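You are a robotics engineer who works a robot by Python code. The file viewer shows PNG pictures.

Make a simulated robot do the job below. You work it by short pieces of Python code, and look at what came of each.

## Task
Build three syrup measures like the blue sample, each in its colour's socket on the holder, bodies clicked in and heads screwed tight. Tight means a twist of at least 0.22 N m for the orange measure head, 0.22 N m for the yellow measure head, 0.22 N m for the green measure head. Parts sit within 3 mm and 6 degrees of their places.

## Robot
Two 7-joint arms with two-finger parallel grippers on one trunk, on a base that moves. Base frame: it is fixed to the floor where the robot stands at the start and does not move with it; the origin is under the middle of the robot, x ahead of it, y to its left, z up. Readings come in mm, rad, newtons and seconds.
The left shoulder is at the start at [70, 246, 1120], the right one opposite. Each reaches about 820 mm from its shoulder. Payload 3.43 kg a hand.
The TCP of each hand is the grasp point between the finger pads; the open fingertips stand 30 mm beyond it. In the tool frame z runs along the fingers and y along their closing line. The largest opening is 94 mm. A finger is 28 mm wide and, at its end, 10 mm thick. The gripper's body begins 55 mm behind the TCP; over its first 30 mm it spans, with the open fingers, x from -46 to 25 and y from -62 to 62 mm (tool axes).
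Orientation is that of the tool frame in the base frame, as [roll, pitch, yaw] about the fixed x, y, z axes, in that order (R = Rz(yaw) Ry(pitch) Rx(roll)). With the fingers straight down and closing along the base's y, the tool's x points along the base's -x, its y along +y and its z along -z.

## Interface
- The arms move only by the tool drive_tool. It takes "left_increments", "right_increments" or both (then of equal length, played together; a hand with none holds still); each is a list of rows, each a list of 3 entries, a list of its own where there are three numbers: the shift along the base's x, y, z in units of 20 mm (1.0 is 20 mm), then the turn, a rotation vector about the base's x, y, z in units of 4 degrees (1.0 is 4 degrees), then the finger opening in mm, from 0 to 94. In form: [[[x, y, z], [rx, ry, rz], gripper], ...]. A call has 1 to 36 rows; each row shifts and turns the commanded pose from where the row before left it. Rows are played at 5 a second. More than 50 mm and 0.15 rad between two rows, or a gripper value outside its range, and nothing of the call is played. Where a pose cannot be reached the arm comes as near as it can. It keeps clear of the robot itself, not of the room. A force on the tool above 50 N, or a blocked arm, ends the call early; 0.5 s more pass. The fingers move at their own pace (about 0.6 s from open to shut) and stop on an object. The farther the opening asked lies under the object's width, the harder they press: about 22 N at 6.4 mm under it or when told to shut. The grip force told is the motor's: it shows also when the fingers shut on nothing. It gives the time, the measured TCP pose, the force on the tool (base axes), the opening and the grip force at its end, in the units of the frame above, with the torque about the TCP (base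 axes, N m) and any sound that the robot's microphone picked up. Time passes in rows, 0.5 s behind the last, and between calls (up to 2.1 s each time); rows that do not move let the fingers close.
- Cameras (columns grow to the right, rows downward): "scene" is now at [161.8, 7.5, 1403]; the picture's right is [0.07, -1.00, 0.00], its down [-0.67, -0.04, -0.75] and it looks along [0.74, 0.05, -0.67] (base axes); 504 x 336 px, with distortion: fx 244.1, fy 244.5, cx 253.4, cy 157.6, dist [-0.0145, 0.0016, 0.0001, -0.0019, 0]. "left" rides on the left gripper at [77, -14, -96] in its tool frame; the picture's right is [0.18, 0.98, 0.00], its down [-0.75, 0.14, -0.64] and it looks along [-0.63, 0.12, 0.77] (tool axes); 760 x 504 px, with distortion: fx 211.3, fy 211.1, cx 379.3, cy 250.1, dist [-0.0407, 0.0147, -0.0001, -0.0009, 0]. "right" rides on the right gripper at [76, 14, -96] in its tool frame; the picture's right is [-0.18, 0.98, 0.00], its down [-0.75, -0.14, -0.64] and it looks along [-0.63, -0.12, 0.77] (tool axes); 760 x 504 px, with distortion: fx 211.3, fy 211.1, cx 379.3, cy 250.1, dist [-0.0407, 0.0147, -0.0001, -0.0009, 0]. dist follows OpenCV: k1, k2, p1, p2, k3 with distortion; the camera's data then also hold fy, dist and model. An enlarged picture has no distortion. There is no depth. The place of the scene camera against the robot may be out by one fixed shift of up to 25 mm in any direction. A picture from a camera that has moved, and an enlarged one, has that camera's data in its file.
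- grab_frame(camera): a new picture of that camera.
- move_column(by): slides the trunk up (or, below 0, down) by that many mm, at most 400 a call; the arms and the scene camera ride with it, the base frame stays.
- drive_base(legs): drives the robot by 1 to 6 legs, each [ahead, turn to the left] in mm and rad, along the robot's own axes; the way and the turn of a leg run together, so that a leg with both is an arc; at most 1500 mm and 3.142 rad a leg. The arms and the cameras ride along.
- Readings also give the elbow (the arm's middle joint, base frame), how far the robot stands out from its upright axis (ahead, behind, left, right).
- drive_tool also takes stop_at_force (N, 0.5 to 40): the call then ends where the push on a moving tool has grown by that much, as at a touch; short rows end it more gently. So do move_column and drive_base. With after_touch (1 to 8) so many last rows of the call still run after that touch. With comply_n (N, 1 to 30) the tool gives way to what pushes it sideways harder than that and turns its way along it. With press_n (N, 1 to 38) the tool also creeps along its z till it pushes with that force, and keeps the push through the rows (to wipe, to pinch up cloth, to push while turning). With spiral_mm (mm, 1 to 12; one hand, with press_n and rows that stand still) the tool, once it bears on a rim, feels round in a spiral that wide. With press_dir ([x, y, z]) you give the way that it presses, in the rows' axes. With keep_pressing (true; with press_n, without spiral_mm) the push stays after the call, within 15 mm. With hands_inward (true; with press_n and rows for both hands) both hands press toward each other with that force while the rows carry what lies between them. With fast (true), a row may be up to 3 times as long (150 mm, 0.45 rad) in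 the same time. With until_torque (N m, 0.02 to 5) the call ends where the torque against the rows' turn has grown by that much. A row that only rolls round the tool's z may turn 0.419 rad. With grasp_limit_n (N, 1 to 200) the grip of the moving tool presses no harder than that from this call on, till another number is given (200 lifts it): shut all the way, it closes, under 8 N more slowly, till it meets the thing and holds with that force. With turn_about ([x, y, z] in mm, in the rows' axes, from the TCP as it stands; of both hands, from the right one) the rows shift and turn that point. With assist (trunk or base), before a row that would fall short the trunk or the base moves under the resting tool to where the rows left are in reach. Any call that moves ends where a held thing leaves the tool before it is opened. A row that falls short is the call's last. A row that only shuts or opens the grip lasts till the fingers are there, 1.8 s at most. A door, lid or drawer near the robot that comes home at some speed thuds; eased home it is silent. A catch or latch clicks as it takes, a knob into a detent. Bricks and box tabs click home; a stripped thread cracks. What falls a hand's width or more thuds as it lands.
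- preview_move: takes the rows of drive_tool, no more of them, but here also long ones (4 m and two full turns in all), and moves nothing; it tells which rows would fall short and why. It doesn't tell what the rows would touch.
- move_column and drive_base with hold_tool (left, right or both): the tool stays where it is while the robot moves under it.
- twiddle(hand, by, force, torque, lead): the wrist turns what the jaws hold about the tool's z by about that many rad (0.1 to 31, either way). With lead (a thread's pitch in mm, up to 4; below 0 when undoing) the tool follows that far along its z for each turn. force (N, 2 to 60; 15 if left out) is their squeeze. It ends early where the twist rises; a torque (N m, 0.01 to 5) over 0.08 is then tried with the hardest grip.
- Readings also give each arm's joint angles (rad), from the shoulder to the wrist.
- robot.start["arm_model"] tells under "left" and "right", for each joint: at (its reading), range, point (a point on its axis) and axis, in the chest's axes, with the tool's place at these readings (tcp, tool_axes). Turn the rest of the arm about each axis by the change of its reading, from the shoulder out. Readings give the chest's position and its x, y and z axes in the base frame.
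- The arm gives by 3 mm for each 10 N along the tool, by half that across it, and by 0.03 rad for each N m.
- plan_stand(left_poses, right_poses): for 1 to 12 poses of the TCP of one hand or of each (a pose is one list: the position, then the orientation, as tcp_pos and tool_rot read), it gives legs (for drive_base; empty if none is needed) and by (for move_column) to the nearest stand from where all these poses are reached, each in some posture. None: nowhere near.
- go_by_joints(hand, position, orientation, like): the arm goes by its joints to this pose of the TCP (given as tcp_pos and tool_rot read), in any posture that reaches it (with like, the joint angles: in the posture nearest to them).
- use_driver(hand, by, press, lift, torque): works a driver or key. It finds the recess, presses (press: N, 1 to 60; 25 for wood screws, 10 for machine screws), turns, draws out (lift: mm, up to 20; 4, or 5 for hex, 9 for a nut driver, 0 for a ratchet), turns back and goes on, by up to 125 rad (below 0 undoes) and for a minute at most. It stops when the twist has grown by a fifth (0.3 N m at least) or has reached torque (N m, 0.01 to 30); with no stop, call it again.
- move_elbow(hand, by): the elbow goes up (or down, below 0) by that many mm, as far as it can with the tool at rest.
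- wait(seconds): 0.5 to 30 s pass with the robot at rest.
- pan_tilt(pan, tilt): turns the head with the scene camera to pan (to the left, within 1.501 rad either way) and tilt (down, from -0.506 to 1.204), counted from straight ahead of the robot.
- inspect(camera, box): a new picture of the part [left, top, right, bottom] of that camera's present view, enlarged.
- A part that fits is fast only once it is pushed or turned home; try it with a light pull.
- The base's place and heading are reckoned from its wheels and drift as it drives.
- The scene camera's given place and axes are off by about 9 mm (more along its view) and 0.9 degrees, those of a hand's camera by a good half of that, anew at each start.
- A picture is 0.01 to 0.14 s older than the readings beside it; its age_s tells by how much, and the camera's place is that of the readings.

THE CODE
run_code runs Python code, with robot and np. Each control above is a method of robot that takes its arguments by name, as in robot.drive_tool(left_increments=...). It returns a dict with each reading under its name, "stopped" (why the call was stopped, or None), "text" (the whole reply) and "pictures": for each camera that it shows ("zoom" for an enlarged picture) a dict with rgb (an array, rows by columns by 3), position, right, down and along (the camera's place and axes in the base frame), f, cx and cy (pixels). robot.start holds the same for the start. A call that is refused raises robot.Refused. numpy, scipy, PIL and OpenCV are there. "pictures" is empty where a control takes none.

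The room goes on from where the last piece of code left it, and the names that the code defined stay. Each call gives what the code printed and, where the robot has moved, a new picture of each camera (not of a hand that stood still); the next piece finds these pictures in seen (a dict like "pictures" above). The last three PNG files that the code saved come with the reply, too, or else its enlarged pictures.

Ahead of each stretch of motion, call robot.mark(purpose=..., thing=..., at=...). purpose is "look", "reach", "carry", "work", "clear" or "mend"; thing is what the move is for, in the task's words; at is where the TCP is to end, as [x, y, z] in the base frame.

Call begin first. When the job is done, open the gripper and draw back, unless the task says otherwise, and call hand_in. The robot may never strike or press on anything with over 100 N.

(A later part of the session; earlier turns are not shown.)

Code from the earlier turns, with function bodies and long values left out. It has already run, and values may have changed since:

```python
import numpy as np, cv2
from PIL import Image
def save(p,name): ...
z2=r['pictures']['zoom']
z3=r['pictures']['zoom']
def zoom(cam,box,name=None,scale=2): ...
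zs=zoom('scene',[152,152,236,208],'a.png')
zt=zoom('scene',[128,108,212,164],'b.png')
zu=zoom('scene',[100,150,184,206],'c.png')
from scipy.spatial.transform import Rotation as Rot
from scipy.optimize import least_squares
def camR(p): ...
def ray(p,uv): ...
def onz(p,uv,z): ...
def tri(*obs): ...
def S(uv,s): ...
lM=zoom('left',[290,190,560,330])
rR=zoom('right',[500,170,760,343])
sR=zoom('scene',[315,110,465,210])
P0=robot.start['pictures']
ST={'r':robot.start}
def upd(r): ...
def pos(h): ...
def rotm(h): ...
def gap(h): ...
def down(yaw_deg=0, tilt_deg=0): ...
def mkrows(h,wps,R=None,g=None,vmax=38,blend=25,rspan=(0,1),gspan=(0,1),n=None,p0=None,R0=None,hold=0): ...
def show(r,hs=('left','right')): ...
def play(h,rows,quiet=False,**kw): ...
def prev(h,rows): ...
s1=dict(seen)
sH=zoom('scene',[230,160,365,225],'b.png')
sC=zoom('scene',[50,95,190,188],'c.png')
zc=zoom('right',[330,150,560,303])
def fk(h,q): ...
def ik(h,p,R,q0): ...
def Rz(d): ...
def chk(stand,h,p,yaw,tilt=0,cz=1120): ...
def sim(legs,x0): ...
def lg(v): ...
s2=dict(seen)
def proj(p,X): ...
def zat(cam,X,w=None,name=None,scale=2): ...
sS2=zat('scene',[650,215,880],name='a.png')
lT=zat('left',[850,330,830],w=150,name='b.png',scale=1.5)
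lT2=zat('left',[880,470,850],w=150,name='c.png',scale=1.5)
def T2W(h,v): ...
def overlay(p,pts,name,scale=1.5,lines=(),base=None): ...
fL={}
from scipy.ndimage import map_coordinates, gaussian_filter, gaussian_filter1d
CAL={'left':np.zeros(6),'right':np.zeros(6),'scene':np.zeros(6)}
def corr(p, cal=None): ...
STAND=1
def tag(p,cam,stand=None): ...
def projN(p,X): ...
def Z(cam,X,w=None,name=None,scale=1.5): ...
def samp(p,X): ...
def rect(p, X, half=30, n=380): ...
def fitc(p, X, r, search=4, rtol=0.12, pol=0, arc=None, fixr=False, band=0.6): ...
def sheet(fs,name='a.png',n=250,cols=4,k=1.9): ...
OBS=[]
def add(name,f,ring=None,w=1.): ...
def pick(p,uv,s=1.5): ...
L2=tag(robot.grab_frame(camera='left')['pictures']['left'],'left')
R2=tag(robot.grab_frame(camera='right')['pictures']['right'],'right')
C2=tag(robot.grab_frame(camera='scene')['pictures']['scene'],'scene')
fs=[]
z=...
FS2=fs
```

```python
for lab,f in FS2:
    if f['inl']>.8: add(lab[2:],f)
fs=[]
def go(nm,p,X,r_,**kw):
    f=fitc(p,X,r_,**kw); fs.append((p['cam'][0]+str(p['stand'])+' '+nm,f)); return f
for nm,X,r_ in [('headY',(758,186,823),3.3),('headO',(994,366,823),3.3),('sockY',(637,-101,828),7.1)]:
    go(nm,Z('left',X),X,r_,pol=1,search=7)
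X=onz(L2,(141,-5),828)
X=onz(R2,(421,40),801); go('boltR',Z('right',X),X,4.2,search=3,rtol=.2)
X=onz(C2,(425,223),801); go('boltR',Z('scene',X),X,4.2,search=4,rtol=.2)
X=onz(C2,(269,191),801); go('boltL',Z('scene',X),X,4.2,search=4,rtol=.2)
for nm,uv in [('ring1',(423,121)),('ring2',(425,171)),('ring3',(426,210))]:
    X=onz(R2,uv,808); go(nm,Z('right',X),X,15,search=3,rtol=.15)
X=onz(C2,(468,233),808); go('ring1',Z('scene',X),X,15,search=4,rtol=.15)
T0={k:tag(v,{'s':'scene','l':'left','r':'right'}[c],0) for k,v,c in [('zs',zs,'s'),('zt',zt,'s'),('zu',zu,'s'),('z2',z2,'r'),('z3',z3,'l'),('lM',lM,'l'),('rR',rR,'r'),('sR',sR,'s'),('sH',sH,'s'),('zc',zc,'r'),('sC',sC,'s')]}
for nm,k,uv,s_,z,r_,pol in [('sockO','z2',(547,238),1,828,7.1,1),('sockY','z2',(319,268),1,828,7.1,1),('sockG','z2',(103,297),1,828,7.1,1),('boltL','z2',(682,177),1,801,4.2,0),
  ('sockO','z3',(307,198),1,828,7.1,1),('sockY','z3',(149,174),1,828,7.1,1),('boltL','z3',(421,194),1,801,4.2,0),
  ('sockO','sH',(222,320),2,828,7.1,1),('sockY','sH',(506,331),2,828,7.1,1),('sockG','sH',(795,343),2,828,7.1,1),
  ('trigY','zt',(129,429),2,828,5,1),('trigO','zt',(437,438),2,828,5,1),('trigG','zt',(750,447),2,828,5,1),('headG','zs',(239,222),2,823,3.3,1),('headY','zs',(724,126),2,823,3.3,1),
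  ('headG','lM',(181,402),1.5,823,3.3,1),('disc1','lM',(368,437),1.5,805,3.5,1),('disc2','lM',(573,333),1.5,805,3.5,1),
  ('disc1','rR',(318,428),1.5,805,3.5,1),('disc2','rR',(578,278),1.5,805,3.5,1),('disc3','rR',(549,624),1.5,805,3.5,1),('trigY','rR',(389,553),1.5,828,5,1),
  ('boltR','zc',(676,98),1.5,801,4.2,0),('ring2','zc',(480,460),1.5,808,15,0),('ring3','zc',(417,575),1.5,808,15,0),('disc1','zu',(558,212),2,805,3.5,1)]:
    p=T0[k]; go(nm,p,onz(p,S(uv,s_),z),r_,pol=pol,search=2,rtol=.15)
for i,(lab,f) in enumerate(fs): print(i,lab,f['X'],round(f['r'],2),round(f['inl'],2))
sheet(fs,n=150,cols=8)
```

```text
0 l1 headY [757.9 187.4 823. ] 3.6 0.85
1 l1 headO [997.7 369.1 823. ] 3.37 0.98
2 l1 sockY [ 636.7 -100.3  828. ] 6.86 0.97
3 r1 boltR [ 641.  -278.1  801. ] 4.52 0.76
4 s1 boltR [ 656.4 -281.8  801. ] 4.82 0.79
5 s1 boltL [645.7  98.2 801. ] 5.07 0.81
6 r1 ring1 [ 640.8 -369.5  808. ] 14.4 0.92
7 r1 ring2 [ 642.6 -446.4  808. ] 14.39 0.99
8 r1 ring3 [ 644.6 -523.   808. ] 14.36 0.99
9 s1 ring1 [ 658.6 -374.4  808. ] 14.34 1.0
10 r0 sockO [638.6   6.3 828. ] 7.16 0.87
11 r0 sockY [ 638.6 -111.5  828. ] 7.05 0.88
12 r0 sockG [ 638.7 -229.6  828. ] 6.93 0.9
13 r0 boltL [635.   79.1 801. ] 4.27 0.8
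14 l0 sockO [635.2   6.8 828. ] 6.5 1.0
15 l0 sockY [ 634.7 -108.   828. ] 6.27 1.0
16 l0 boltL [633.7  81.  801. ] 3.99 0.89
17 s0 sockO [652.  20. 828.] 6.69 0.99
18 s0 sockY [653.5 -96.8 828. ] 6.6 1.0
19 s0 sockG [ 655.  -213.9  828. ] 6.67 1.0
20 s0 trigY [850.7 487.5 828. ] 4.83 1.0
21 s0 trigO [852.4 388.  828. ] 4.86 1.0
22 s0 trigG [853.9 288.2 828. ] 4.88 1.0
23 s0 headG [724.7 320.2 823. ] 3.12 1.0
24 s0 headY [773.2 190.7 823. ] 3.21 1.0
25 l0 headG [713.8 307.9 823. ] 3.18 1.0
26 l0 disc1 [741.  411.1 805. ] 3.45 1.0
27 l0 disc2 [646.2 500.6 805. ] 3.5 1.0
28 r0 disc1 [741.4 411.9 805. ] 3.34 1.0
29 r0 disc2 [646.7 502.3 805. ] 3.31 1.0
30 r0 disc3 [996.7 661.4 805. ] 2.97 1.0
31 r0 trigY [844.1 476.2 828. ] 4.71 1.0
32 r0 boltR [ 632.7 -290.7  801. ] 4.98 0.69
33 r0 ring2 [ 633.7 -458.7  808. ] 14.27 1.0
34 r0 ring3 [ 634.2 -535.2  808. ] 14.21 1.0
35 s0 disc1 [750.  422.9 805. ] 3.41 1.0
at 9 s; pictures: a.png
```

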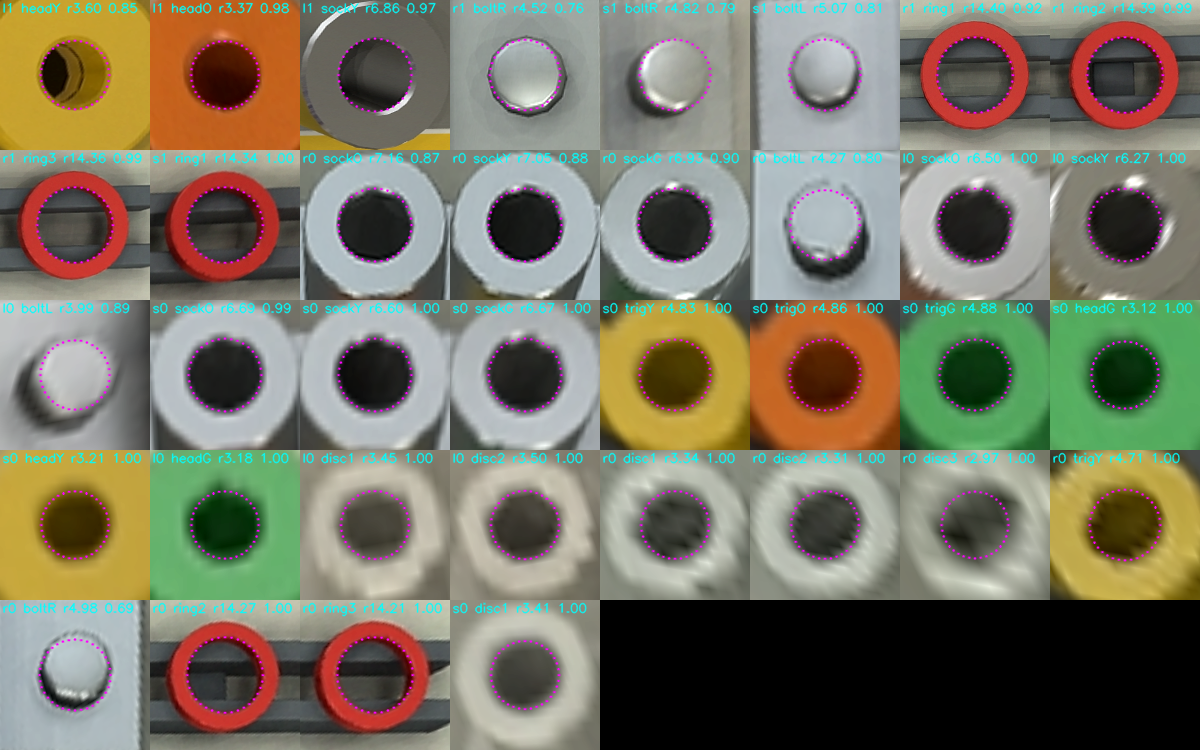

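```python
for lab,f in fs: add(lab[3:],f,w=.6 if 'bolt' in lab else 1)
fR={}
for sgn,nm in((1,'a.png'),(-1,'b.png')):
    z=Z('right',T2W('right',[0,47*sgn,12]),w=150); fR[sgn]=z
    overlay(z,[T2W('right',[x,47*sgn,zz]) for x in(-14,14) for zz in(30,)],nm)
MNT={'left':[],'right':[]}
def mnt(p): MNT[p['cam']].append(np.r_[p['tR'].T@(p['p0']-p['tcp']),Rot.from_matrix(p['tR'].T@p['R0']).as_rotvec()])
mnt(L2);mnt(R2)
for h in MNT:
    p=robot.start['pictures'][h]; R=Rot.from_euler('xyz',robot.start[h+'_tool_rot']).as_matrix()
    MNT[h].append(np.r_[R.T@(p['position']-robot.start[h+'_tcp_pos']),Rot.from_matrix(R.T@camR(p)).as_rotvec()])
    print(h,np.round(np.array(MNT[h])*[1,1,1,1000,1000,1000],1).tolist())
fLt={k:tag(v,'left') for k,v in fL.items()}
FING=[('left',pick(fLt[1],(544,146))['n'],(14,47,30)),('left',pick(fLt[1],(462,323))['n'],(-14,47,30)),('left',pick(fLt[-1],(630,129))['n'],(14,-47,30)),('left',pick(fLt[-1],(635,341))['n'],(-14,-47,30))]
```

```text
left [[76.4, -13.9, -98.5, -579.4, -482.1, 1327.8], [75.6, -15.2, -98.3, -579.3, -482.1, 1325.6]]
right [[77.9, 13.7, -96.3, -502.1, -607.6, 1675.4], [77.6, 14.7, -94.1, -506.0, -608.0, 1675.0]]
at 9 s; pictures: a.png, b.png
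```

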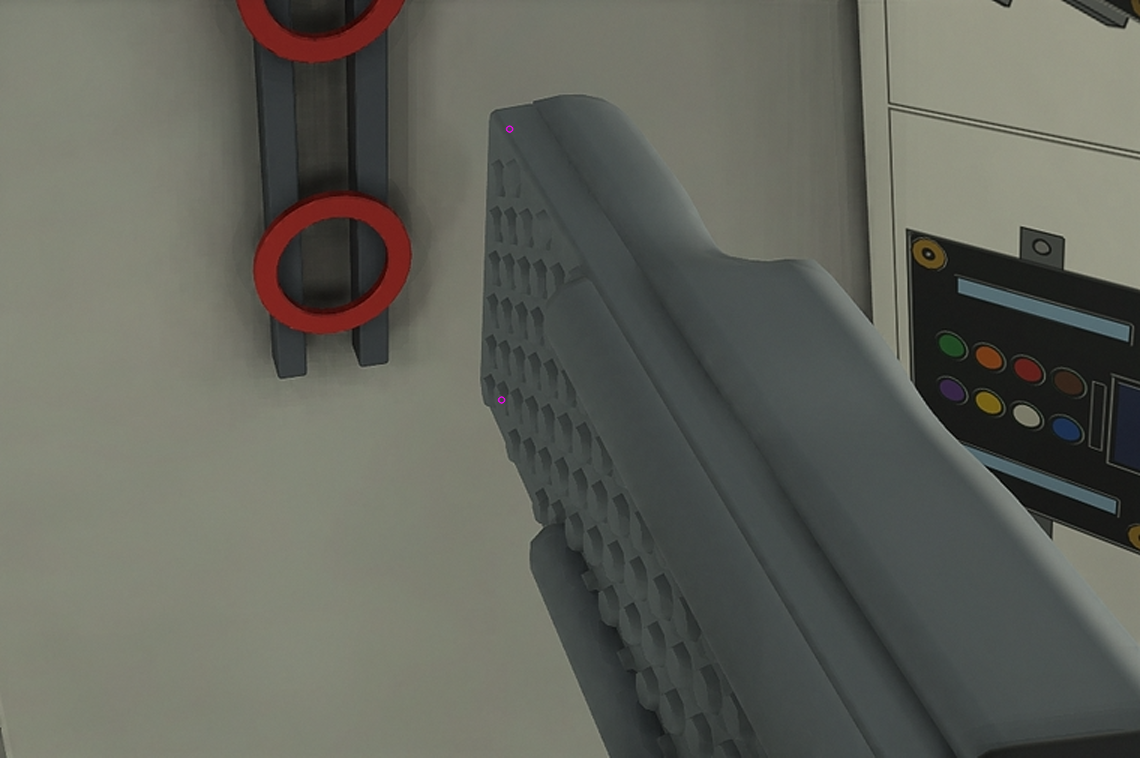

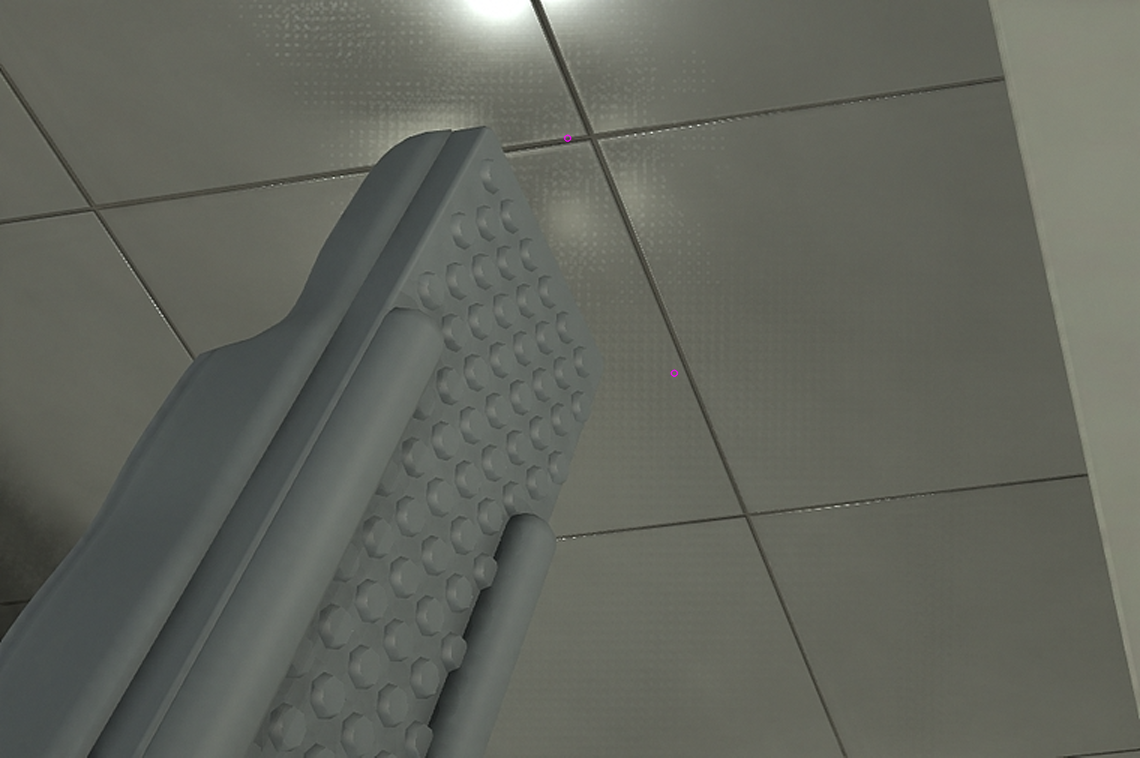

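```python
np.set_printoptions(precision=2,suppress=True,linewidth=170)
for h,ps in (('right',[s1['right'],s2['right'],R2]),('left',[P0['left'],s2['left'],L2])):
    for p in ps: print(h,p['position'],(camR(p)[2]*1000).round(1))
print(ST['r']['text'])
for h in('left','right'):
    p,R,_=fk(h,ST['r'][h+'_joint angles']); Rc=np.array(ST['r']['chest axes']).T
    print(h,Rc@p+ST['r']['chest position'],pos(h))
print(robot.grab_frame(camera='left')['text'])
```

```text
right [ 448.1 -215.7 1174.1] [   1.4  640.4 -768. ]
right [ 581.6 -307.3 1174.7] [   2.4  641.9 -766.8]
right [ 581.8 -307.7 1174.4] [   2.2  641.5 -767.1]
left [ 384.9  347.7 1147.6] [  -0.2  641.8 -766.9]
left [ 756.3  230.4 1148. ] [   0.1  642.5 -766.3]
left [ 756.2  230.2 1148. ] [   0.4  642.5 -766.3]
clock: 9.4
left_tcp_pos: [831.7, 211.4, 1049.6]
left_tool_rot: [3.141, 0.001, 2.717]
left_ft_force: [-0.4, -0.5, 0.8]
left_torque: [0.0, -0.03, -0.02]
left_finger_gap: 93.8
left_finger_force: 0.2
left_joint angles: [2.808, -0.108, -0.407, 1.847, 0.599, -1.222, -0.157]
left_elbow: [528.6, 198.5, 1383.9]
right_tcp_pos: [571.8, -386.4, 1078.3]
right_tool_rot: [3.138, 0.003, 1.613]
right_ft_force: [-0.6, 0.4, -0.1]
right_torque: [-0.02, 0.01, 0.0]
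right_finger_gap: 94.1
right_finger_force: 0.1
right_joint angles: [2.831, 0.688, 0.379, 1.833, -0.311, -1.567, 2.039]
right_elbow: [240.3, -380.2, 1330.6]
trunk travel left (down, up): [-700.0, 140.0]
robot x, y, heading: [258.0, 70.6, -0.423]
stands out: [532.0, 272.0, 425.0, 500.0]
chest position: [262.5, 71.4, 1120.3]
chest axes: [[0.9112, -0.4119, -0.0001], [0.4119, 0.9112, 0.0], [0.0001, -0.0001, 1.0]]
head pan, tilt: [0.679, 1.021]
left [ 831.87  212.57 1049.99] [ 831.7  211.4 1049.6]
right [ 571.24 -386.93 1078.88] [ 571.8 -386.4 1078.3]
taken
at 9 s; pictures: none, as the robot has not moved
```

```python
FING+=[('right',pick(fR[1],(491,112))['n'],(14,47,30)),('right',pick(fR[1],(481,394))['n'],(-14,47,30)),('right',pick(fR[-1],(486,126))['n'],(14,-47,30)),('right',pick(fR[-1],(602,380))['n'],(-14,-47,30))]
PT={};RAD={};SOFF={}
ZG=lambda n: n[:-1] if n[:-1] in('sock','trig','head','disc','ring','bolt') else n
def mount(h):
    m=np.mean(MNT[h],0); return m[:3],Rot.from_rotvec(m[3:]).as_matrix()
def BA(verbose=True,only=None):
    obs=[o for o in OBS if only is None or only(o)]
    names=sorted({o['name'] for o in obs}); zg=sorted({ZG(n) for n in names}); rg=sorted({o['ring'] for o in obs if o['ring']})
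    vk=lambda o:(o['cam'],o['stand'],tuple(np.round(o['p0']/1.5).astype(int)) if False else tuple(np.round(o['p0'],1)))
    views=sorted({vk(o) for o in obs}); stands=sorted({o['stand'] for o in obs}-{STAND})
    ix={};n=0
    for k,d in [(c,6) for c in CAL]+[(('v',v),6) for v in views]+[(('s',s),3) for s in stands]+[(('p',a),2) for a in names]+[(('z',a),1) for a in zg]+[(('r',a),1) for a in rg]:
        ix[k]=n+np.arange(d);n+=d
    x0=np.zeros(n)
    for c in CAL: x0[ix[c]]=CAL[c]
    for a in names:
        o=[o for o in obs if o['name']==a][-1]
        X=PT.get(a); 
        if X is None: d=o['R0']@o['n']; X=o['p0']+d*(o.get('z',825)-o['p0'][2])/d[2]
        x0[ix['p',a]]=X[:2]; x0[ix['z',ZG(a)]]=X[2]
    for a in rg: x0[ix['r',a]]=RAD.get(a,8)
    IC=np.array([ix[o['cam']] for o in obs]);IV=np.array([ix['v',vk(o)] for o in obs]);IP=np.array([np.r_[ix['p',o['name']],ix['z',ZG(o['name'])]] for o in obs])
    IS=np.array([ix.get(('s',o['stand']),[n,n,n]) for o in obs]);R0=np.array([o['R0'] for o in obs]);p0=np.array([o['p0'] for o in obs]);N=np.array([o['n'] for o in obs]);W=np.array([o['w'] for o in obs])
    hr=np.array([bool(o['ring']) for o in obs]); IR=np.array([ix['r',o['ring']][0] for o in obs if o['ring']],int); RHO=np.array([o['rho'] for o in obs if o['ring']])
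    def res(x,parts=False):
        x=np.r_[x,0]; c=x[IC]+x[IV]; s=x[IS]
        Rs=Rot.from_euler('z',s[:,2:3]/1000).as_matrix()
        o=p0+np.einsum('nij,nj->ni',R0,c[:,:3]); d=np.einsum('nij,nj->ni',R0,Rot.from_rotvec(c[:,3:]/1000).apply(N))
        c0=np.array([700,100,0]); o=np.einsum('nij,nj->ni',Rs,o-c0)+c0+np.c_[s[:,:2],0*s[:,0]]; d=np.einsum('nij,nj->ni',Rs,d)
        v=x[IP]-o; L=(v*d).sum(1); e=v-d*L[:,None]; sig=(.08+L*.0006)/W
        if parts: return e
        out=[(e/sig[:,None]).ravel()]
        if hr.any(): out.append((RHO*(-v[hr,2])/x[IR]-1)/.004)
        out+= [x[ix['left']]/[4,4,6,8,8,8],x[ix['right']]/[4,4,6,8,8,8],x[ix['scene']]/[12,12,15,15,15,15]]
        for vv in views: out.append(x[ix['v',vv]]/([.4,.4,.4,1,1,1] if vv[0]!='scene' else [5,5,5,3,3,3]))
        for s_ in stands: out.append(x[ix['s',s_]]/[20,20,40])
        for h,nn,P in FING:
            mp,mR=mount(h);c=x[ix[h]];o=mp+mR@c[:3];d=mR@Rot.from_rotvec(c[3:]/1000).apply(nn/np.linalg.norm(nn));v=np.array(P)-o;out.append((v-d*(v@d))/.6)
        return np.concatenate(out)
    s=least_squares(res,x0,loss='soft_l1',f_scale=2); x=s.x
    for c in CAL: CAL[c]=x[ix[c]].copy()
    for a in names: PT[a]=np.r_[x[ix['p',a]],x[ix['z',ZG(a)]]]
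    for a in rg: RAD[a]=x[ix['r',a]][0]
    for s_ in stands: SOFF[s_]=x[ix['s',s_]]
    cov=np.sqrt(np.diag(np.linalg.pinv(s.jac.T@s.jac)))
    if verbose:
        for c in CAL: print(c,CAL[c],'+-',cov[ix[c]])
        print('stands',SOFF,'rad',{k:round(v,2) for k,v in RAD.items()})
        e=np.linalg.norm(res(x,True),axis=1); print('rms',np.sqrt((e**2).mean()).round(2),[(o['name'],o['cam'],o['stand'],round(v,2)) for o,v in zip(obs,e) if v>.7])
        print({k:PT[k].round(1).tolist() for k in names})
    return {vv:x[ix['v',vv]] for vv in views}
VV=BA()
for k,v in VV.items(): print(k[:2],v)
```

```text
left [ 2.17  1.31  0.38 -0.76 -2.97 -5.08] +- [0.53 0.56 0.86 2.99 2.71 1.65]
right [ 2.5  -0.68  6.34 -4.2   7.73 -0.56] +- [0.55 0.5  0.79 2.26 2.63 1.81]
scene [ 8.7  10.87 -3.96  4.2  -1.62  9.19] +- [3.85 4.09 3.31 4.34 3.87 2.7 ]
stands {0: array([ 2.32,  7.23, 13.32])} rad {}
rms 0.17 []
{'boltL': [637.0, 89.5, 804.6], 'boltR': [643.0, -284.6, 804.6], 'disc1': [736.4, 419.3, 809.8], 'disc2': [641.1, 506.1, 809.8], 'disc3': [988.2, 674.0, 809.8], 'headG': [711.5, 316.8, 827.7], 'headO': [995.2, 367.4, 827.7], 'headY': [759.5, 188.1, 827.7], 'ring1': [643.1, -373.2, 813.8], 'ring2': [645.5, -448.0, 813.8], 'ring3': [647.7, -522.7, 813.8], 'sockG': [641.9, -211.4, 834.0], 'sockO': [638.4, 17.8, 834.0], 'sockY': [640.2, -96.8, 834.0], 'trigG': [838.9, 285.7, 833.5], 'trigO': [837.5, 385.1, 833.5], 'trigY': [836.0, 484.4, 833.5]}
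('left', 0) [-0.08  0.03  0.08 -0.09 -0.02  0.04]
('left', 1) [ 0.09 -0.02  0.01  0.09 -0.05 -0.03]
('right', 0) [-0.16  0.01 -0.14 -0.26 -0.3   0.03]
('right', 0) [ 0.1  -0.18 -0.1   0.54  0.27 -0.  ]
('right', 1) [-0.01  0.06  0.07 -0.24  0.01 -0.06]
('scene', 0) [ 0.75  0.76 -1.68 -0.17 -0.13 -0.28]
('scene', 0) [ 0.97  0.86 -0.58 -0.26  0.26 -0.3 ]
('scene', 1) [-0.3   0.11  1.83  0.6  -0.2   0.95]
at 9 s; pictures: none, as the robot has not moved
```

```python
def grid(im,half,step=10):
    n=im.shape[0]; im=np.clip(im*min(2.,215/max(np.percentile(im,99),1)),0,255).astype(np.uint8).copy(); ov=im.copy()
    for t in np.arange(-(half//step)*step,half+1,step):
        k=int(round((half-t)/(2*half)*(n-1))); c=(255,0,255) if t==0 else (0,255,255)
        cv2.line(ov,(k,0),(k,n),c,1);cv2.line(ov,(0,k),(n,k),c,1)
    return cv2.addWeighted(im,.75,ov,.25,0)
a=Z('left',PT['trigG'],w=127); b=Z('scene',PT['trigG']); c=Z('left',PT['trigY'],w=127)
Image.fromarray(np.hstack([grid(rect(p,X-[0,0,2],55,400),55) for p,X in((a,PT['trigG']),(b,PT['trigG']),(c,PT['trigY']))])).save('a.png')
# the sample, two scene views
def S0(p):
    p=corr(p); s=SOFF[p['stand']]; R=Rz(np.degrees(s[2]/1000)); c0=np.array([700,100,0]); q=dict(p)
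    q['position']=R@(p['position']-c0)+c0+[s[0],s[1],0]
    for k in('right','down','along'): q[k]=R@p[k]
    return q
u=S0(T0['zs']); v=tag(sS2,'scene')
for nm,a_,b_ in [('head top',(440,52),(394,116)),('armL',(366,470),(281,502)),('armR',(657,480),(630,580)),('boltL',(340,497),(258,480)),('boltR',(764,515),(757,587)),('platebackR',(736,420),(731,448))]:
    print(nm,tri((u,S(a_,2)),(v,S(b_,2))))
lTt=tag(lT,'left'); zt0=S0(T0['zt'])
for nm,a_,b_ in [('trayFR',(62,178),(868,570)),('armG front',(289,97),(722,548)),('armG R',(137,533),(886,427)),('armG L',(520,436),(657,419))]:
    print(nm,tri((lTt,S(a_,1.5)),(zt0,S(b_,2))))
lT2t=tag(lT2,'left')
print('rodO',tri((lT2t,S((903,682),1.5)),(zt0,S((159,87),2))),'rod base',tri((lT2t,S((660,582),1.5)),(zt0,S((201,210),2))))
print('armY',tri((lT2t,S((395,236),1.5)),(zt0,S((275,406),2))))
```

```text
head top (array([632.79, 211.04, 967.41]), [0.2, 0.2])
armL (array([612.95, 247.63, 843.73]), [0.2, 0.2])
armR (array([611.9 , 172.97, 847.16]), [0.4, 0.4])
boltL (array([631.49, 266.73, 809.71]), [0.5, 0.5])
boltR (array([633.09, 154.28, 809.81]), [0.5, 0.5])
platebackR (array([662.87, 167.8 , 812.2 ]), [0.0, 0.0])
trayFR (array([799.64, 243.42, 820.49]), [2.5, 2.5])
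armG front (array([795.46, 283.67, 831.21]), [0.7, 0.7])
armG R (array([859.77, 248.73, 828.47]), [0.5, 0.5])
armG L (array([859.37, 322.71, 828.41]), [0.3, 0.3])
rodO (array([914.93, 484.13, 911.29]), [0.9, 0.9]) rod base (array([916.09, 485.39, 863.07]), [0.2, 0.2])
armY (array([856.65, 446.31, 829.57]), [0.0, 0.0])
at 9 s; pictures: a.png
```

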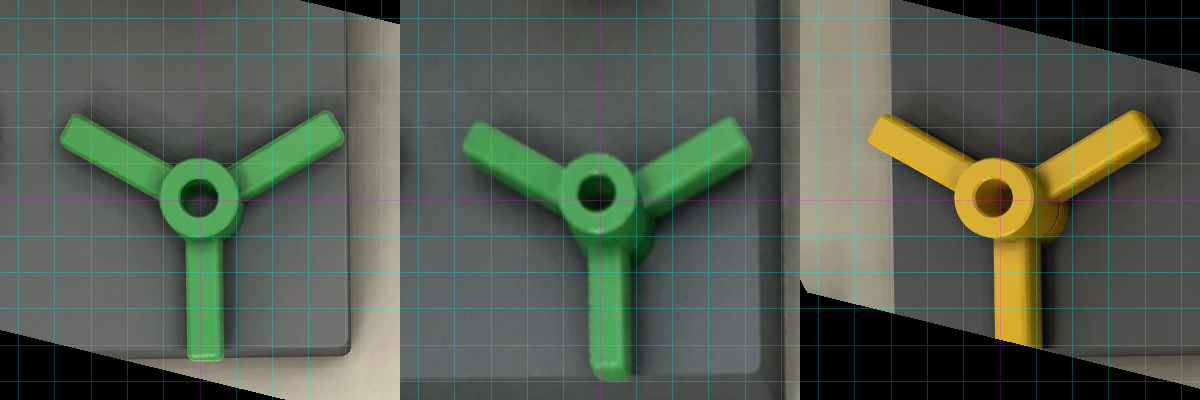

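```python
def toolray(h,p,uv):
    o,d=ray(p,uv); return p['tR'].T@(o-p['tcp']),p['tR'].T@d
L2=corr(L2)
for uv in [(240,266),(513,299),(205,318),(540,358)]:
    o,d=toolray('left',L2,uv); print(uv,o+d*(-55-o[2])/d[2],o+d*(25-o[0])/d[0])
def U(deg): return np.array([np.cos(np.radians(deg)),np.sin(np.radians(deg)),0])
g=PT['trigG']+26*U(60.85); g[2]=897
rows=mkrows('left',[g+[0,0,50],g],down(60.85),24,rspan=(0,.85),gspan=(.3,1))
print(len(rows)); t=robot.preview_move(left_increments=rows)['text']; print(t)
if t.startswith('every'):
    robot.mark(purpose='reach',thing='green trigger',at=[g[0],g[1],853])
    r=play('left',rows); print(g)
```

```text
(240, 266) [ 25.48 -44.39 -55.  ] [ 25.   -44.7  -54.58]
(513, 299) [ 26.4   44.04 -55.  ] [ 25.    45.62 -53.75]
(205, 318) [ -7.13 -64.91 -55.  ] [ 25.   -44.19 -72.1 ]
(540, 358) [-14.13  85.7  -55.  ] [ 25.    43.29 -74.2 ]
18
every row is in reach
left p [850.4 310.7 897.4] e [-0.09, 0.06, 60.82] F [0.0, -0.3, 0.3] T [0.0, 0.01, 0.03] gap 23.8 0.0 q [2.37, -0.02, -0.66, 1.84, 0.92, -0.9, 0.71]
t 13.5 stopped None {"left joints allow a turn about the tool's z of": [5.236, -2.443]}
[851.58 308.38 897.  ]
at 13 s; pictures: scene, left
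```

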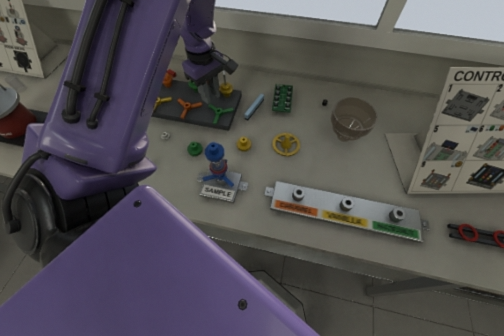

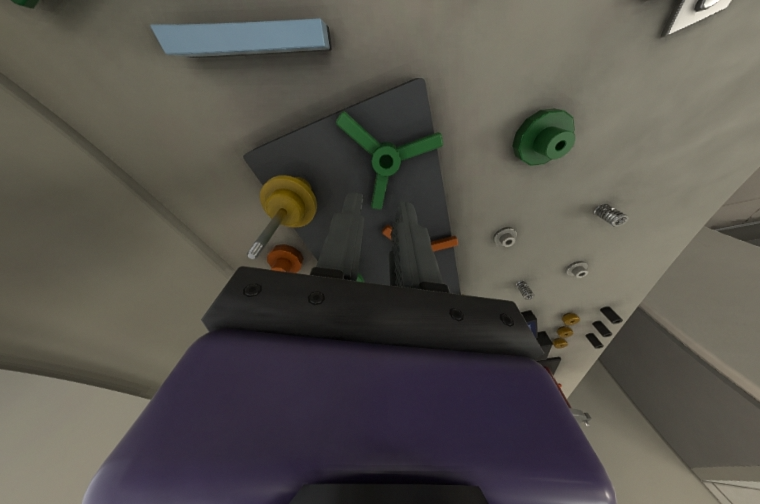

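```python
def meas(h,nm,r_,X=None,w=None,addit=True,ring=None,**kw):
    X=PT[nm] if X is None else X
    kw.setdefault('search',2.5)
    f=fitc(Z(h,X,w),X,r_,**kw)
    print(nm,f['X'],'r %.2f inl %.2f'%(f['r'],f['inl']))
    if addit and f['inl']>.6: add(nm,f,ring=ring); OBS[-1]['z']=X[2]
    return (nm,f)
L3=tag(robot.grab_frame(camera='left')['pictures']['left'],'left'); mnt(L3); print(MNT['left'][-1])
fs=[meas('left','trigG',5.3,pol=1),meas('left','trigG',10.7,addit=False,rtol=.08,band=.4),meas('left','headG',3.4,pol=1),meas('left','disc1',3.6,pol=1),meas('left','disc2',3.6,pol=1)]
sheet(fs,n=220,cols=5)
VV=BA()
z=Z('left',PT['trigG']+[5,10,0],w=170,name='b.png')
zb_=Z('left',[916,286,870],w=150,name='c.png')
```

```text
[ 76.35 -16.61 -96.6   -0.58  -0.48   1.33]
trigG [838.01 286.06 833.48] r 5.07 inl 1.00
trigG [838.01 286.06 833.48] r 10.80 inl 0.88
headG [712.41 316.01 827.73] r 3.29 inl 1.00
disc1 [735.29 418.05 809.78] r 3.58 inl 0.97
disc2 [641.08 503.7  809.78] r 3.45 inl 0.98
left [ 2.21  2.18 -0.37  1.25 -0.64 -5.24] +- [0.46 0.51 0.71 2.46 2.04 1.48]
right [ 2.21 -0.75  6.35 -4.41  9.47 -1.11] +- [0.49 0.48 0.73 2.17 2.2  1.63]
scene [10.35 12.62 -4.64  6.23 -4.45  7.93] +- [3.71 3.89 3.26 3.97 3.58 2.48]
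stands {0: array([ 1.02,  6.65, 15.13])} rad {}
rms 0.2 []
{'boltL': [636.0, 89.3, 804.4], 'boltR': [642.9, -284.7, 804.4], 'disc1': [734.3, 419.7, 809.7], 'disc2': [638.8, 506.5, 809.7], 'disc3': [987.2, 676.8, 809.7], 'headG': [710.5, 317.2, 826.9], 'headO': [995.1, 369.2, 826.9], 'headY': [758.8, 188.5, 826.9], 'ring1': [643.2, -373.2, 813.8], 'ring2': [645.7, -448.2, 813.8], 'ring3': [648.1, -522.9, 813.8], 'sockG': [641.7, -211.8, 833.7], 'sockO': [637.6, 17.5, 833.7], 'sockY': [639.7, -97.2, 833.7], 'trigG': [838.2, 286.7, 832.9], 'trigO': [836.7, 386.6, 832.9], 'trigY': [835.1, 486.4, 832.9]}
at 13 s; pictures: a.png, b.png, c.png
```

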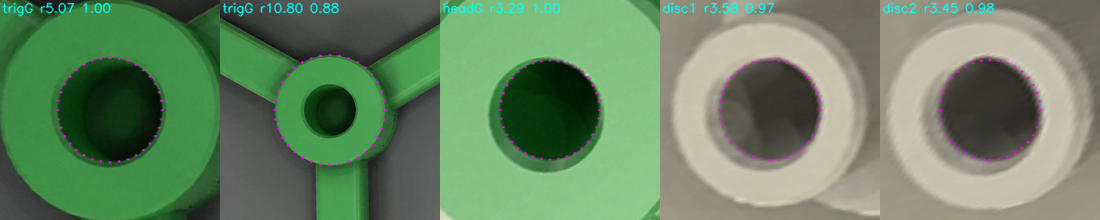

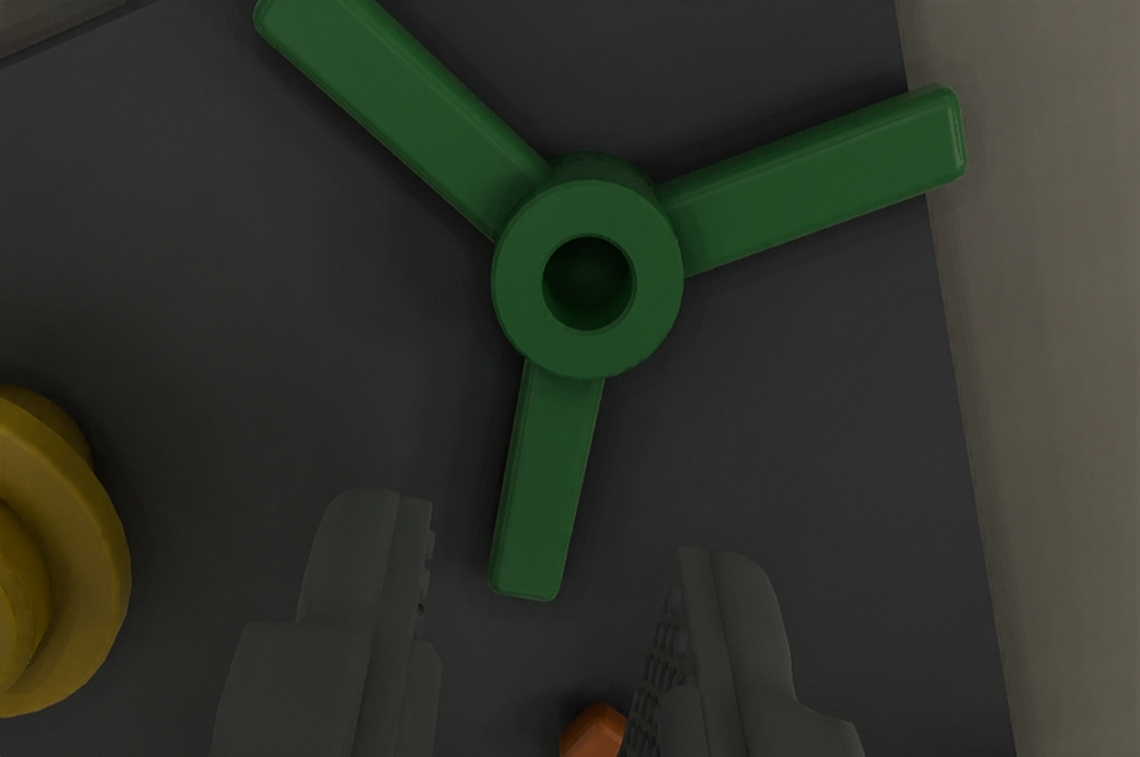

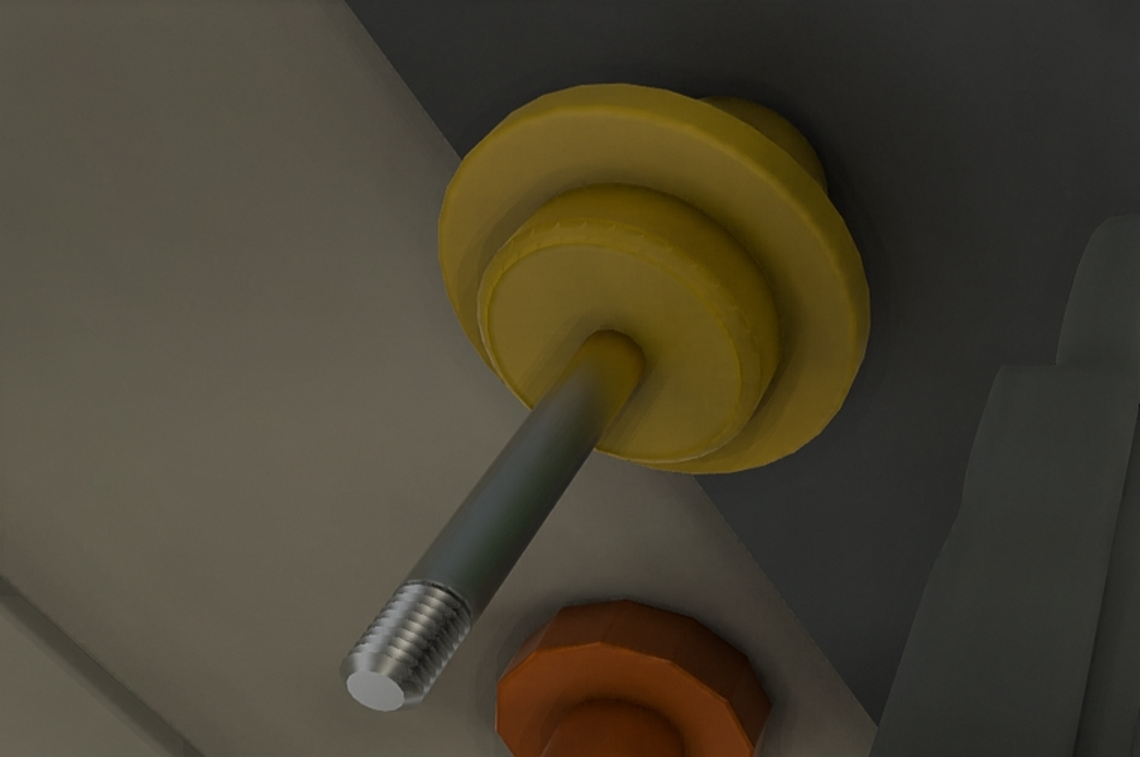

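```python
def tri2(*fs):
    A=np.zeros((3,3));b=np.zeros(3);rs=[]
    for f in fs:
        p=corr(f['p']); o=p['position']; d=camR(p)@f['n']; d/=np.linalg.norm(d); M=np.eye(3)-np.outer(d,d);A+=M;b+=M@o;rs.append((o,M))
    X=np.linalg.solve(A,b); 
    return X,[round(float(np.linalg.norm(M@(X-o))),2) for o,M in rs],[round(f['rho']*(o[2]-X[2]),2) for f,(o,M) in zip(fs,rs) if 'rho' in f]
pA=corr(fLt[1]); pB=corr(zb_)
rb=tri2(pick(pA,(508,87)),pick(pB,(606,362))); print('rod base',rb)
fs=[]
for nm,z_,r_,arcA,arcB in [('boss',rb[0][2],12.3,None,None),('flange',853,22,(-80,100),(-10,150))]:
    X=np.r_[rb[0][:2],z_]
    a=fitc(pA,X,r_,search=2,rtol=.08,band=.4,arc=arcA); b=fitc(pB,X,r_,search=2,rtol=.08,band=.4,arc=arcB); fs+=[(nm,a),(nm,b)]; print(nm,tri2(a,b))
sheet(fs,n=280,k=1.3)
def onaxis(f,xy):
    p=corr(f['p']); o=p['position']; d=camR(p)@f['n']; t=((np.array(xy)[:2]-o[:2])@d[:2])/(d[:2]@d[:2]); return o+d*t
print('rod tip',onaxis(pick(pB,(374,691)),rb[0]))
zq=corr(z); 
print('arm tips',tri2(pick(zq,(522,596)),pick(lTt,(521,437))),tri2(pick(zq,(950,137)),pick(lTt,(289,97))))
```

```text
rod base (array([921.34, 289.24, 857.76]), [0.65, 0.65], [])
boss (array([917.22, 287.71, 861.85]), [0.49, 0.49], [np.float64(13.08), np.float64(11.68)])
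flange (array([910.65, 283.29, 869.16]), [1.93, 1.93], [np.float64(19.72), np.float64(17.72)])
rod tip [920.91 290.03 906.81]
arm tips (array([858.76, 323.97, 828.81]), [0.58, 0.58], []) (array([795.53, 286.08, 826.38]), [0.03, 0.03], [])
at 13 s; pictures: a.png
```

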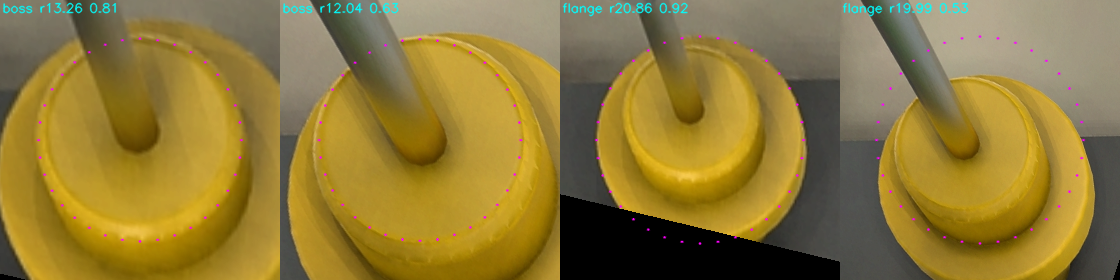

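```python
HE={}
def handeye(h):
    # true camera in the tool frame: orientation from the calibration, place from the fingertips
    mp,mR=mount(h); c=CAL[h]; R1=mR@Rot.from_rotvec(c[3:]/1000).as_matrix(); o1=mp+mR@c[:3]
    def f(x):
        R=R1@Rot.from_rotvec(x[3:]/1000).as_matrix(); out=[x[:3]/1.5,x[3:]/1.5]
        for hh,nn,P in FING:
            if hh==h: d=R@(nn/np.linalg.norm(nn)); v=np.array(P)-o1-x[:3]; out.append((v-d*(v@d))/.3)
        return np.concatenate(out)
    s=least_squares(f,np.zeros(6)); HE[h]=(o1+s.x[:3],R1@Rot.from_rotvec(s.x[3:]/1000).as_matrix()); print(h,'cam in tool',HE[h][0],s.x,np.round(s.fun[6:]*.3,2))
zq=corr(z)
FING+=[('left',pick(zq,(433,501))['n'],(14,-11.9,30)),('left',pick(zq,(679,547))['n'],(14,11.9,30))]
handeye('left');handeye('right')
def cam(h): return tag(robot.grab_frame(camera=h)['pictures'][h],h)
def tool(h,p=None):
    p=corr(p) if p else cam(h); R=camR(p)@HE[h][1].T; return p['position']-R@HE[h][0],R
def eul(R): return np.degrees(Rot.from_matrix(R@down().T).as_euler('xyz'))
print(tool('left')[0],eul(tool('left')[1]),pos('left'))
trayc=tri2(pick(L3,(423,79),1),pick(lTt,(60,172))); print('tray corner',trayc)
def mv(h,wps,R=None,g=None,quiet=False,check=True,kw={},**k):
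    p0,R0=tool(h); rows=mkrows(h,wps,R,g,p0=p0,R0=R0,**k)
    if check:
        t=robot.preview_move(**{h+'_increments':rows})['text']
        if not t.startswith('every'): print(t); raise RuntimeError('not in reach')
    r=play(h,rows,quiet=True,**kw); p,Rr=tool(h)
    if not quiet:
        print(h,len(rows),'rows; at',p,'err',p-np.array(wps[-1]),'eul',eul(Rr),'read',pos(h),'F',r[h+'_ft_force'],'T',r[h+'_torque'],'gap',r[h+'_finger_gap'],r[h+'_finger_force'],'q',np.round(r[h+'_joint angles'],2).tolist(),'t',r['clock'])
    ex={k:v for k,v in r.items() if k not in robot.start and 'allow a turn' not in k}
    if r['stopped'] or ex: print('stopped:',r['stopped'],ex)
    return r
f=meas('left','trigG',5.2,pol=1,addit=False)[1]
g=f['X']+26*U(60.85); g[2]=853.5
r=mv('left',[g],down(60.85),vmax=12)
z=Z('left',PT['trigG']+[5,10,0],w=190,name='b.png')
```

```text
left cam in tool [ 75.23 -12.59 -99.27] [ 0.11  0.22  0.21 -0.38  0.11 -0.58] [ 0.51 -0.03  0.26 -0.55 -0.05 -0.35  0.1   0.01  0.05 -0.49  0.14 -0.3   0.16  0.67  0.08  0.28 -0.73  0.28]
right cam in tool [ 73.37  15.67 -89.18] [-0.55 -0.04  0.67  0.08  0.15  0.23] [ 0.13 -0.05  0.08 -0.25 -0.02 -0.18 -0.07 -0.2  -0.14  0.17  0.27  0.27]
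[851.69 309.82 896.4 ] [-0.08  0.07 60.84] [850.4 310.7 897.4]
tray corner (array([798.61, 247.21, 812.04]), [0.5, 0.5], [])
trigG [837.72 286.53 832.9 ] r 5.12 inl 1.00
left 6 rows; at [847.94 307.85 855.28] err [-2.44 -1.39  1.78] eul [-0.09  0.01 60.93] read [849.6 308.7 854.4] F [-0.2, 0.3, -1.0] T [-0.02, 0.01, -0.01] gap 23.8 0.0 q [2.27, 0.01, -0.62, 1.83, 0.96, -0.8, 0.64] t 15.0
at 15 s; pictures: scene, left, b.png
```

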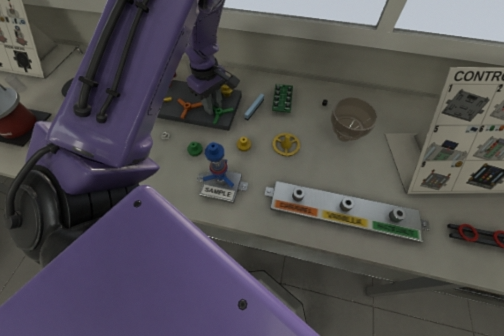

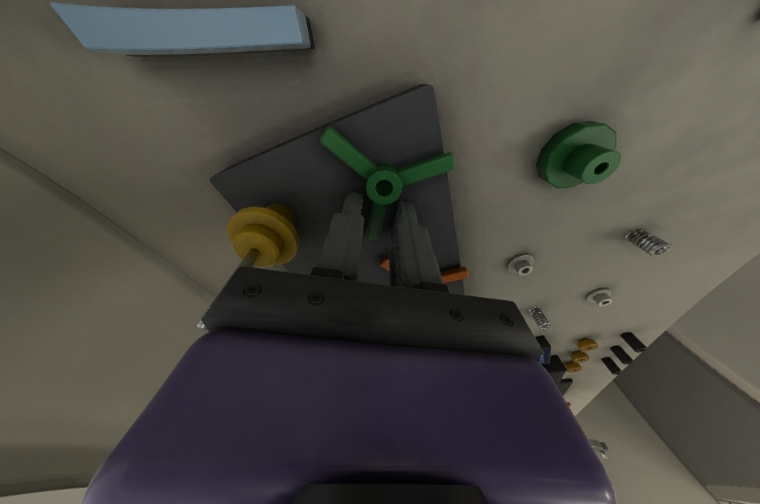

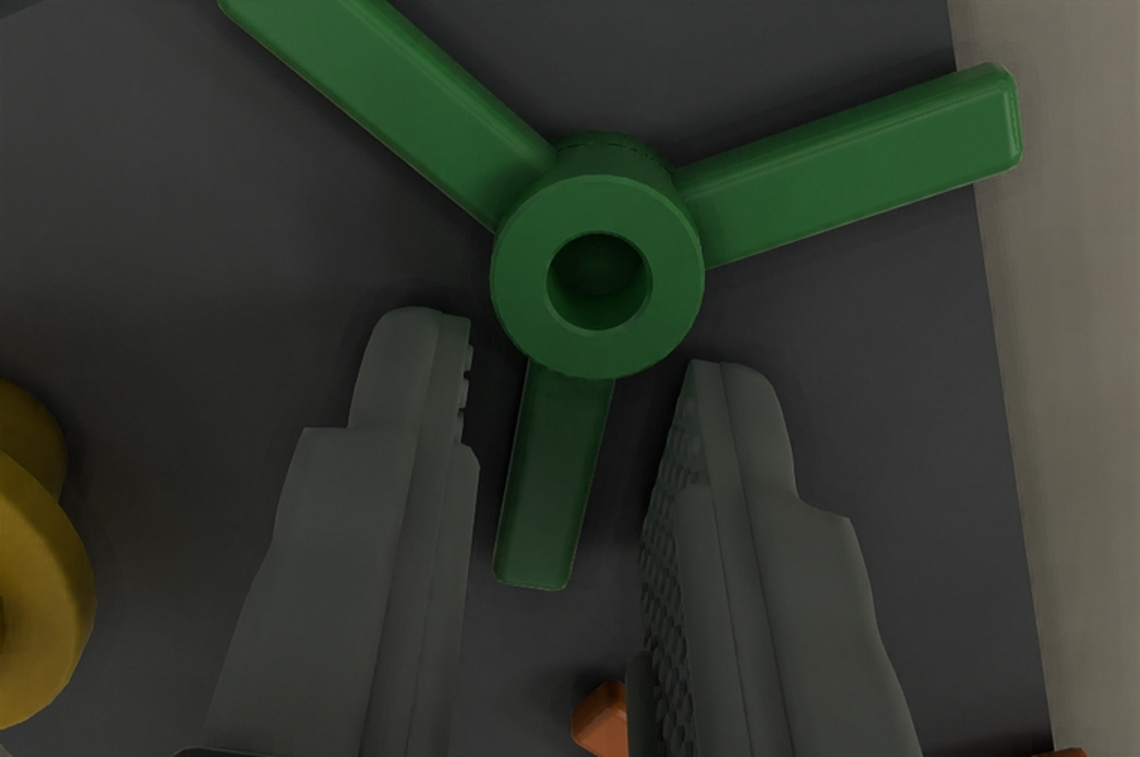

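```python
def intool(h,f,z=None,r=None):
    # circle centre in the tool frame, from its known radius r or its tool-z
    o,R=HE[h]; d=R@f['n']; d=d/d[2]
    dz=(r/f['rho']) if r is not None else z-o[2]
    return o+d*dz
prevf=fs0=None
fs=[meas('left','trigG',5.2,pol=1,addit=False),meas('left','trigG',10.7,addit=False,rtol=.08,band=.4),meas('left','headG',3.4,pol=1,search=4),meas('left','disc1',3.6,pol=1,search=4),meas('left','disc2',3.6,pol=1,search=4)]
add('trigG',fs[0][1]); sheet(fs,n=220,cols=5)
VV=BA()
for k,v in VV.items(): 
    if k[0]=='left': print(k,v)
handeye('left')
print('hub in tool',intool('left',fs[1][1],r=10.8),intool('left',fs[0][1],r=5.1), 'by world z',intool('left',fs[0][1],z=tool('left')[0][2]-PT['trigG'][2]))
print(tool('left')[0])
```

```text
trigG [836.92 286.88 832.9 ] r 5.16 inl 1.00
trigG [836.92 286.88 832.9 ] r 10.98 inl 0.86
headG [708.8  317.18 826.85] r 3.35 inl 1.00
disc1 [732.4  420.17 809.67] r 3.60 inl 1.00
disc2 [636.61 506.82 809.67] r 3.41 inl 0.89
left [ 2.15  2.16 -0.28  2.14 -0.29 -5.48] +- [0.4  0.45 0.69 2.27 1.85 1.44]
right [ 2.17 -0.73  6.4  -4.1   9.85 -1.54] +- [0.48 0.48 0.73 2.16 2.11 1.59]
scene [10.24 12.9  -4.5   6.3  -4.58  7.36] +- [3.68 3.86 3.25 3.89 3.55 2.46]
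stands {0: array([ 1.06,  6.4 , 15.12])} rad {}
rms 0.21 []
{'boltL': [635.7, 89.2, 804.5], 'boltR': [642.9, -284.7, 804.5], 'disc1': [733.6, 419.4, 809.9], 'disc2': [638.1, 505.9, 809.9], 'disc3': [986.1, 676.3, 809.9], 'headG': [709.9, 317.0, 827.0], 'headO': [994.2, 369.1, 827.0], 'headY': [758.4, 188.5, 827.0], 'ring1': [643.2, -373.2, 813.9], 'ring2': [645.7, -448.1, 813.9], 'ring3': [648.2, -522.7, 813.9], 'sockG': [641.5, -211.8, 833.7], 'sockO': [637.4, 17.5, 833.7], 'sockY': [639.5, -97.2, 833.7], 'trigG': [837.6, 286.7, 833.0], 'trigO': [836.1, 386.4, 833.0], 'trigY': [834.4, 486.1, 833.0]}
('left', 0, (np.float64(384.9), np.float64(347.7), np.float64(1147.6))) [-0.12  0.03  0.11 -0.07 -0.28 -0.09]
('left', 1, (np.float64(756.2), np.float64(230.2), np.float64(1148.0))) [-0.04 -0.57 -0.03  0.9  -0.11 -0.8 ]
('left', 1, (np.float64(823.9), np.float64(234.0), np.float64(952.9))) [-0.57  0.09  0.24 -0.18 -0.78  0.33]
('left', 1, (np.float64(827.6), np.float64(236.1), np.float64(994.1))) [ 0.1   0.34 -0.35 -0.45  0.59  0.39]
left cam in tool [ 75.11 -12.61 -99.33] [ 0.05  0.25  0.07 -0.41  0.09 -0.51] [ 0.5  -0.03  0.25 -0.57 -0.05 -0.37  0.11  0.02  0.06 -0.48  0.13 -0.3   0.17  0.68  0.08  0.28 -0.73  0.28]
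hub in tool [24.52 -0.73 20.37] [24.26 -0.67 20.97] by world z [23.75 -0.55 22.18]
[847.93 307.78 855.13]
at 15 s; pictures: a.png
```

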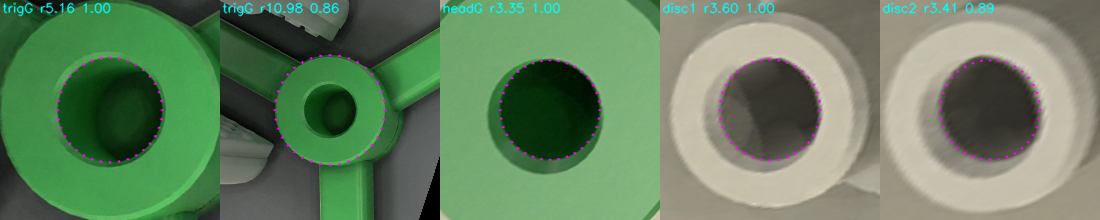

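```python
sc0=S0(tag(s1['scene'],'scene',0)); sc1=corr(C2)
print('sheet top',tri((sc0,(338,89)),(sc1,(450,66.5))),'bottom',tri((sc0,(341,181)),(sc1,(408,193))))
print('funnel',tri((sc0,(292.5,134)),(sc1,(353,116))))
p,R=tool('left')
robot.mark(purpose='reach',thing='green trigger',at=(p+R@[-1.5,-.6,1.3]).tolist())
r=mv('left',[p+R@[-1.5,-.6,1.3]],None,0,n=2,hold=2)
fs=[meas('left','trigG',5.2,pol=1,addit=False),meas('left','trigG',10.7,addit=False,rtol=.08,band=.4)]
print('hub in tool',intool('left',fs[1][1],r=10.85),intool('left',fs[0][1],r=5.12))
p,R=tool('left')
robot.mark(purpose='carry',thing='green trigger',at=[668,-211,915])
r=mv('left',[p+[0,0,45]],vmax=14)
z=Z('left',T2W('left',[25,0,30]),w=170,name='b.png')
z_=Z('scene',T2W('left',[25,0,30]),name='c.png')
```

```text
sheet top (array([ 845.53, -200.44, 1072.08]), [2.6, 2.6]) bottom (array([ 698.31, -234.65,  833.68]), [1.3, 1.3])
funnel (array([856.13, -82.1 , 891.92]), [0.4, 0.4])
left 4 rows; at [849.93 307.78 853.36] err [ 0.75 -1.02 -0.48] eul [-0.03  0.15 60.84] read [850.2 309.  853.8] F [-1.9, -0.1, 2.3] T [-0.07, 0.06, -0.02] gap 9.1 22.0 q [2.27, 0.02, -0.62, 1.82, 0.96, -0.81, 0.64] t 16.1
stopped: None {'left_mean force': [-1.42, 0.11, 2.09], 'right_mean force': [-0.14, 0.11, 0.03]}
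trigG [838.23 286.62 832.96] r 5.10 inl 0.97
trigG [838.23 286.62 832.96] r 10.84 inl 0.84
hub in tool [24.   -0.05 20.75] [23.81 -0.   21.18]
left 5 rows; at [849.71 308.45 896.56] err [-0.22  0.67 -1.8 ] eul [-0.04 -0.07 60.94] read [852.2 310.6 896.2] F [0.4, -0.2, -0.4] T [0.02, 0.01, 0.02] gap 9.1 22.1 q [2.36, -0.02, -0.66, 1.84, 0.93, -0.9, 0.7] t 17.5
at 17 s; pictures: scene, left, b.png, c.png
```

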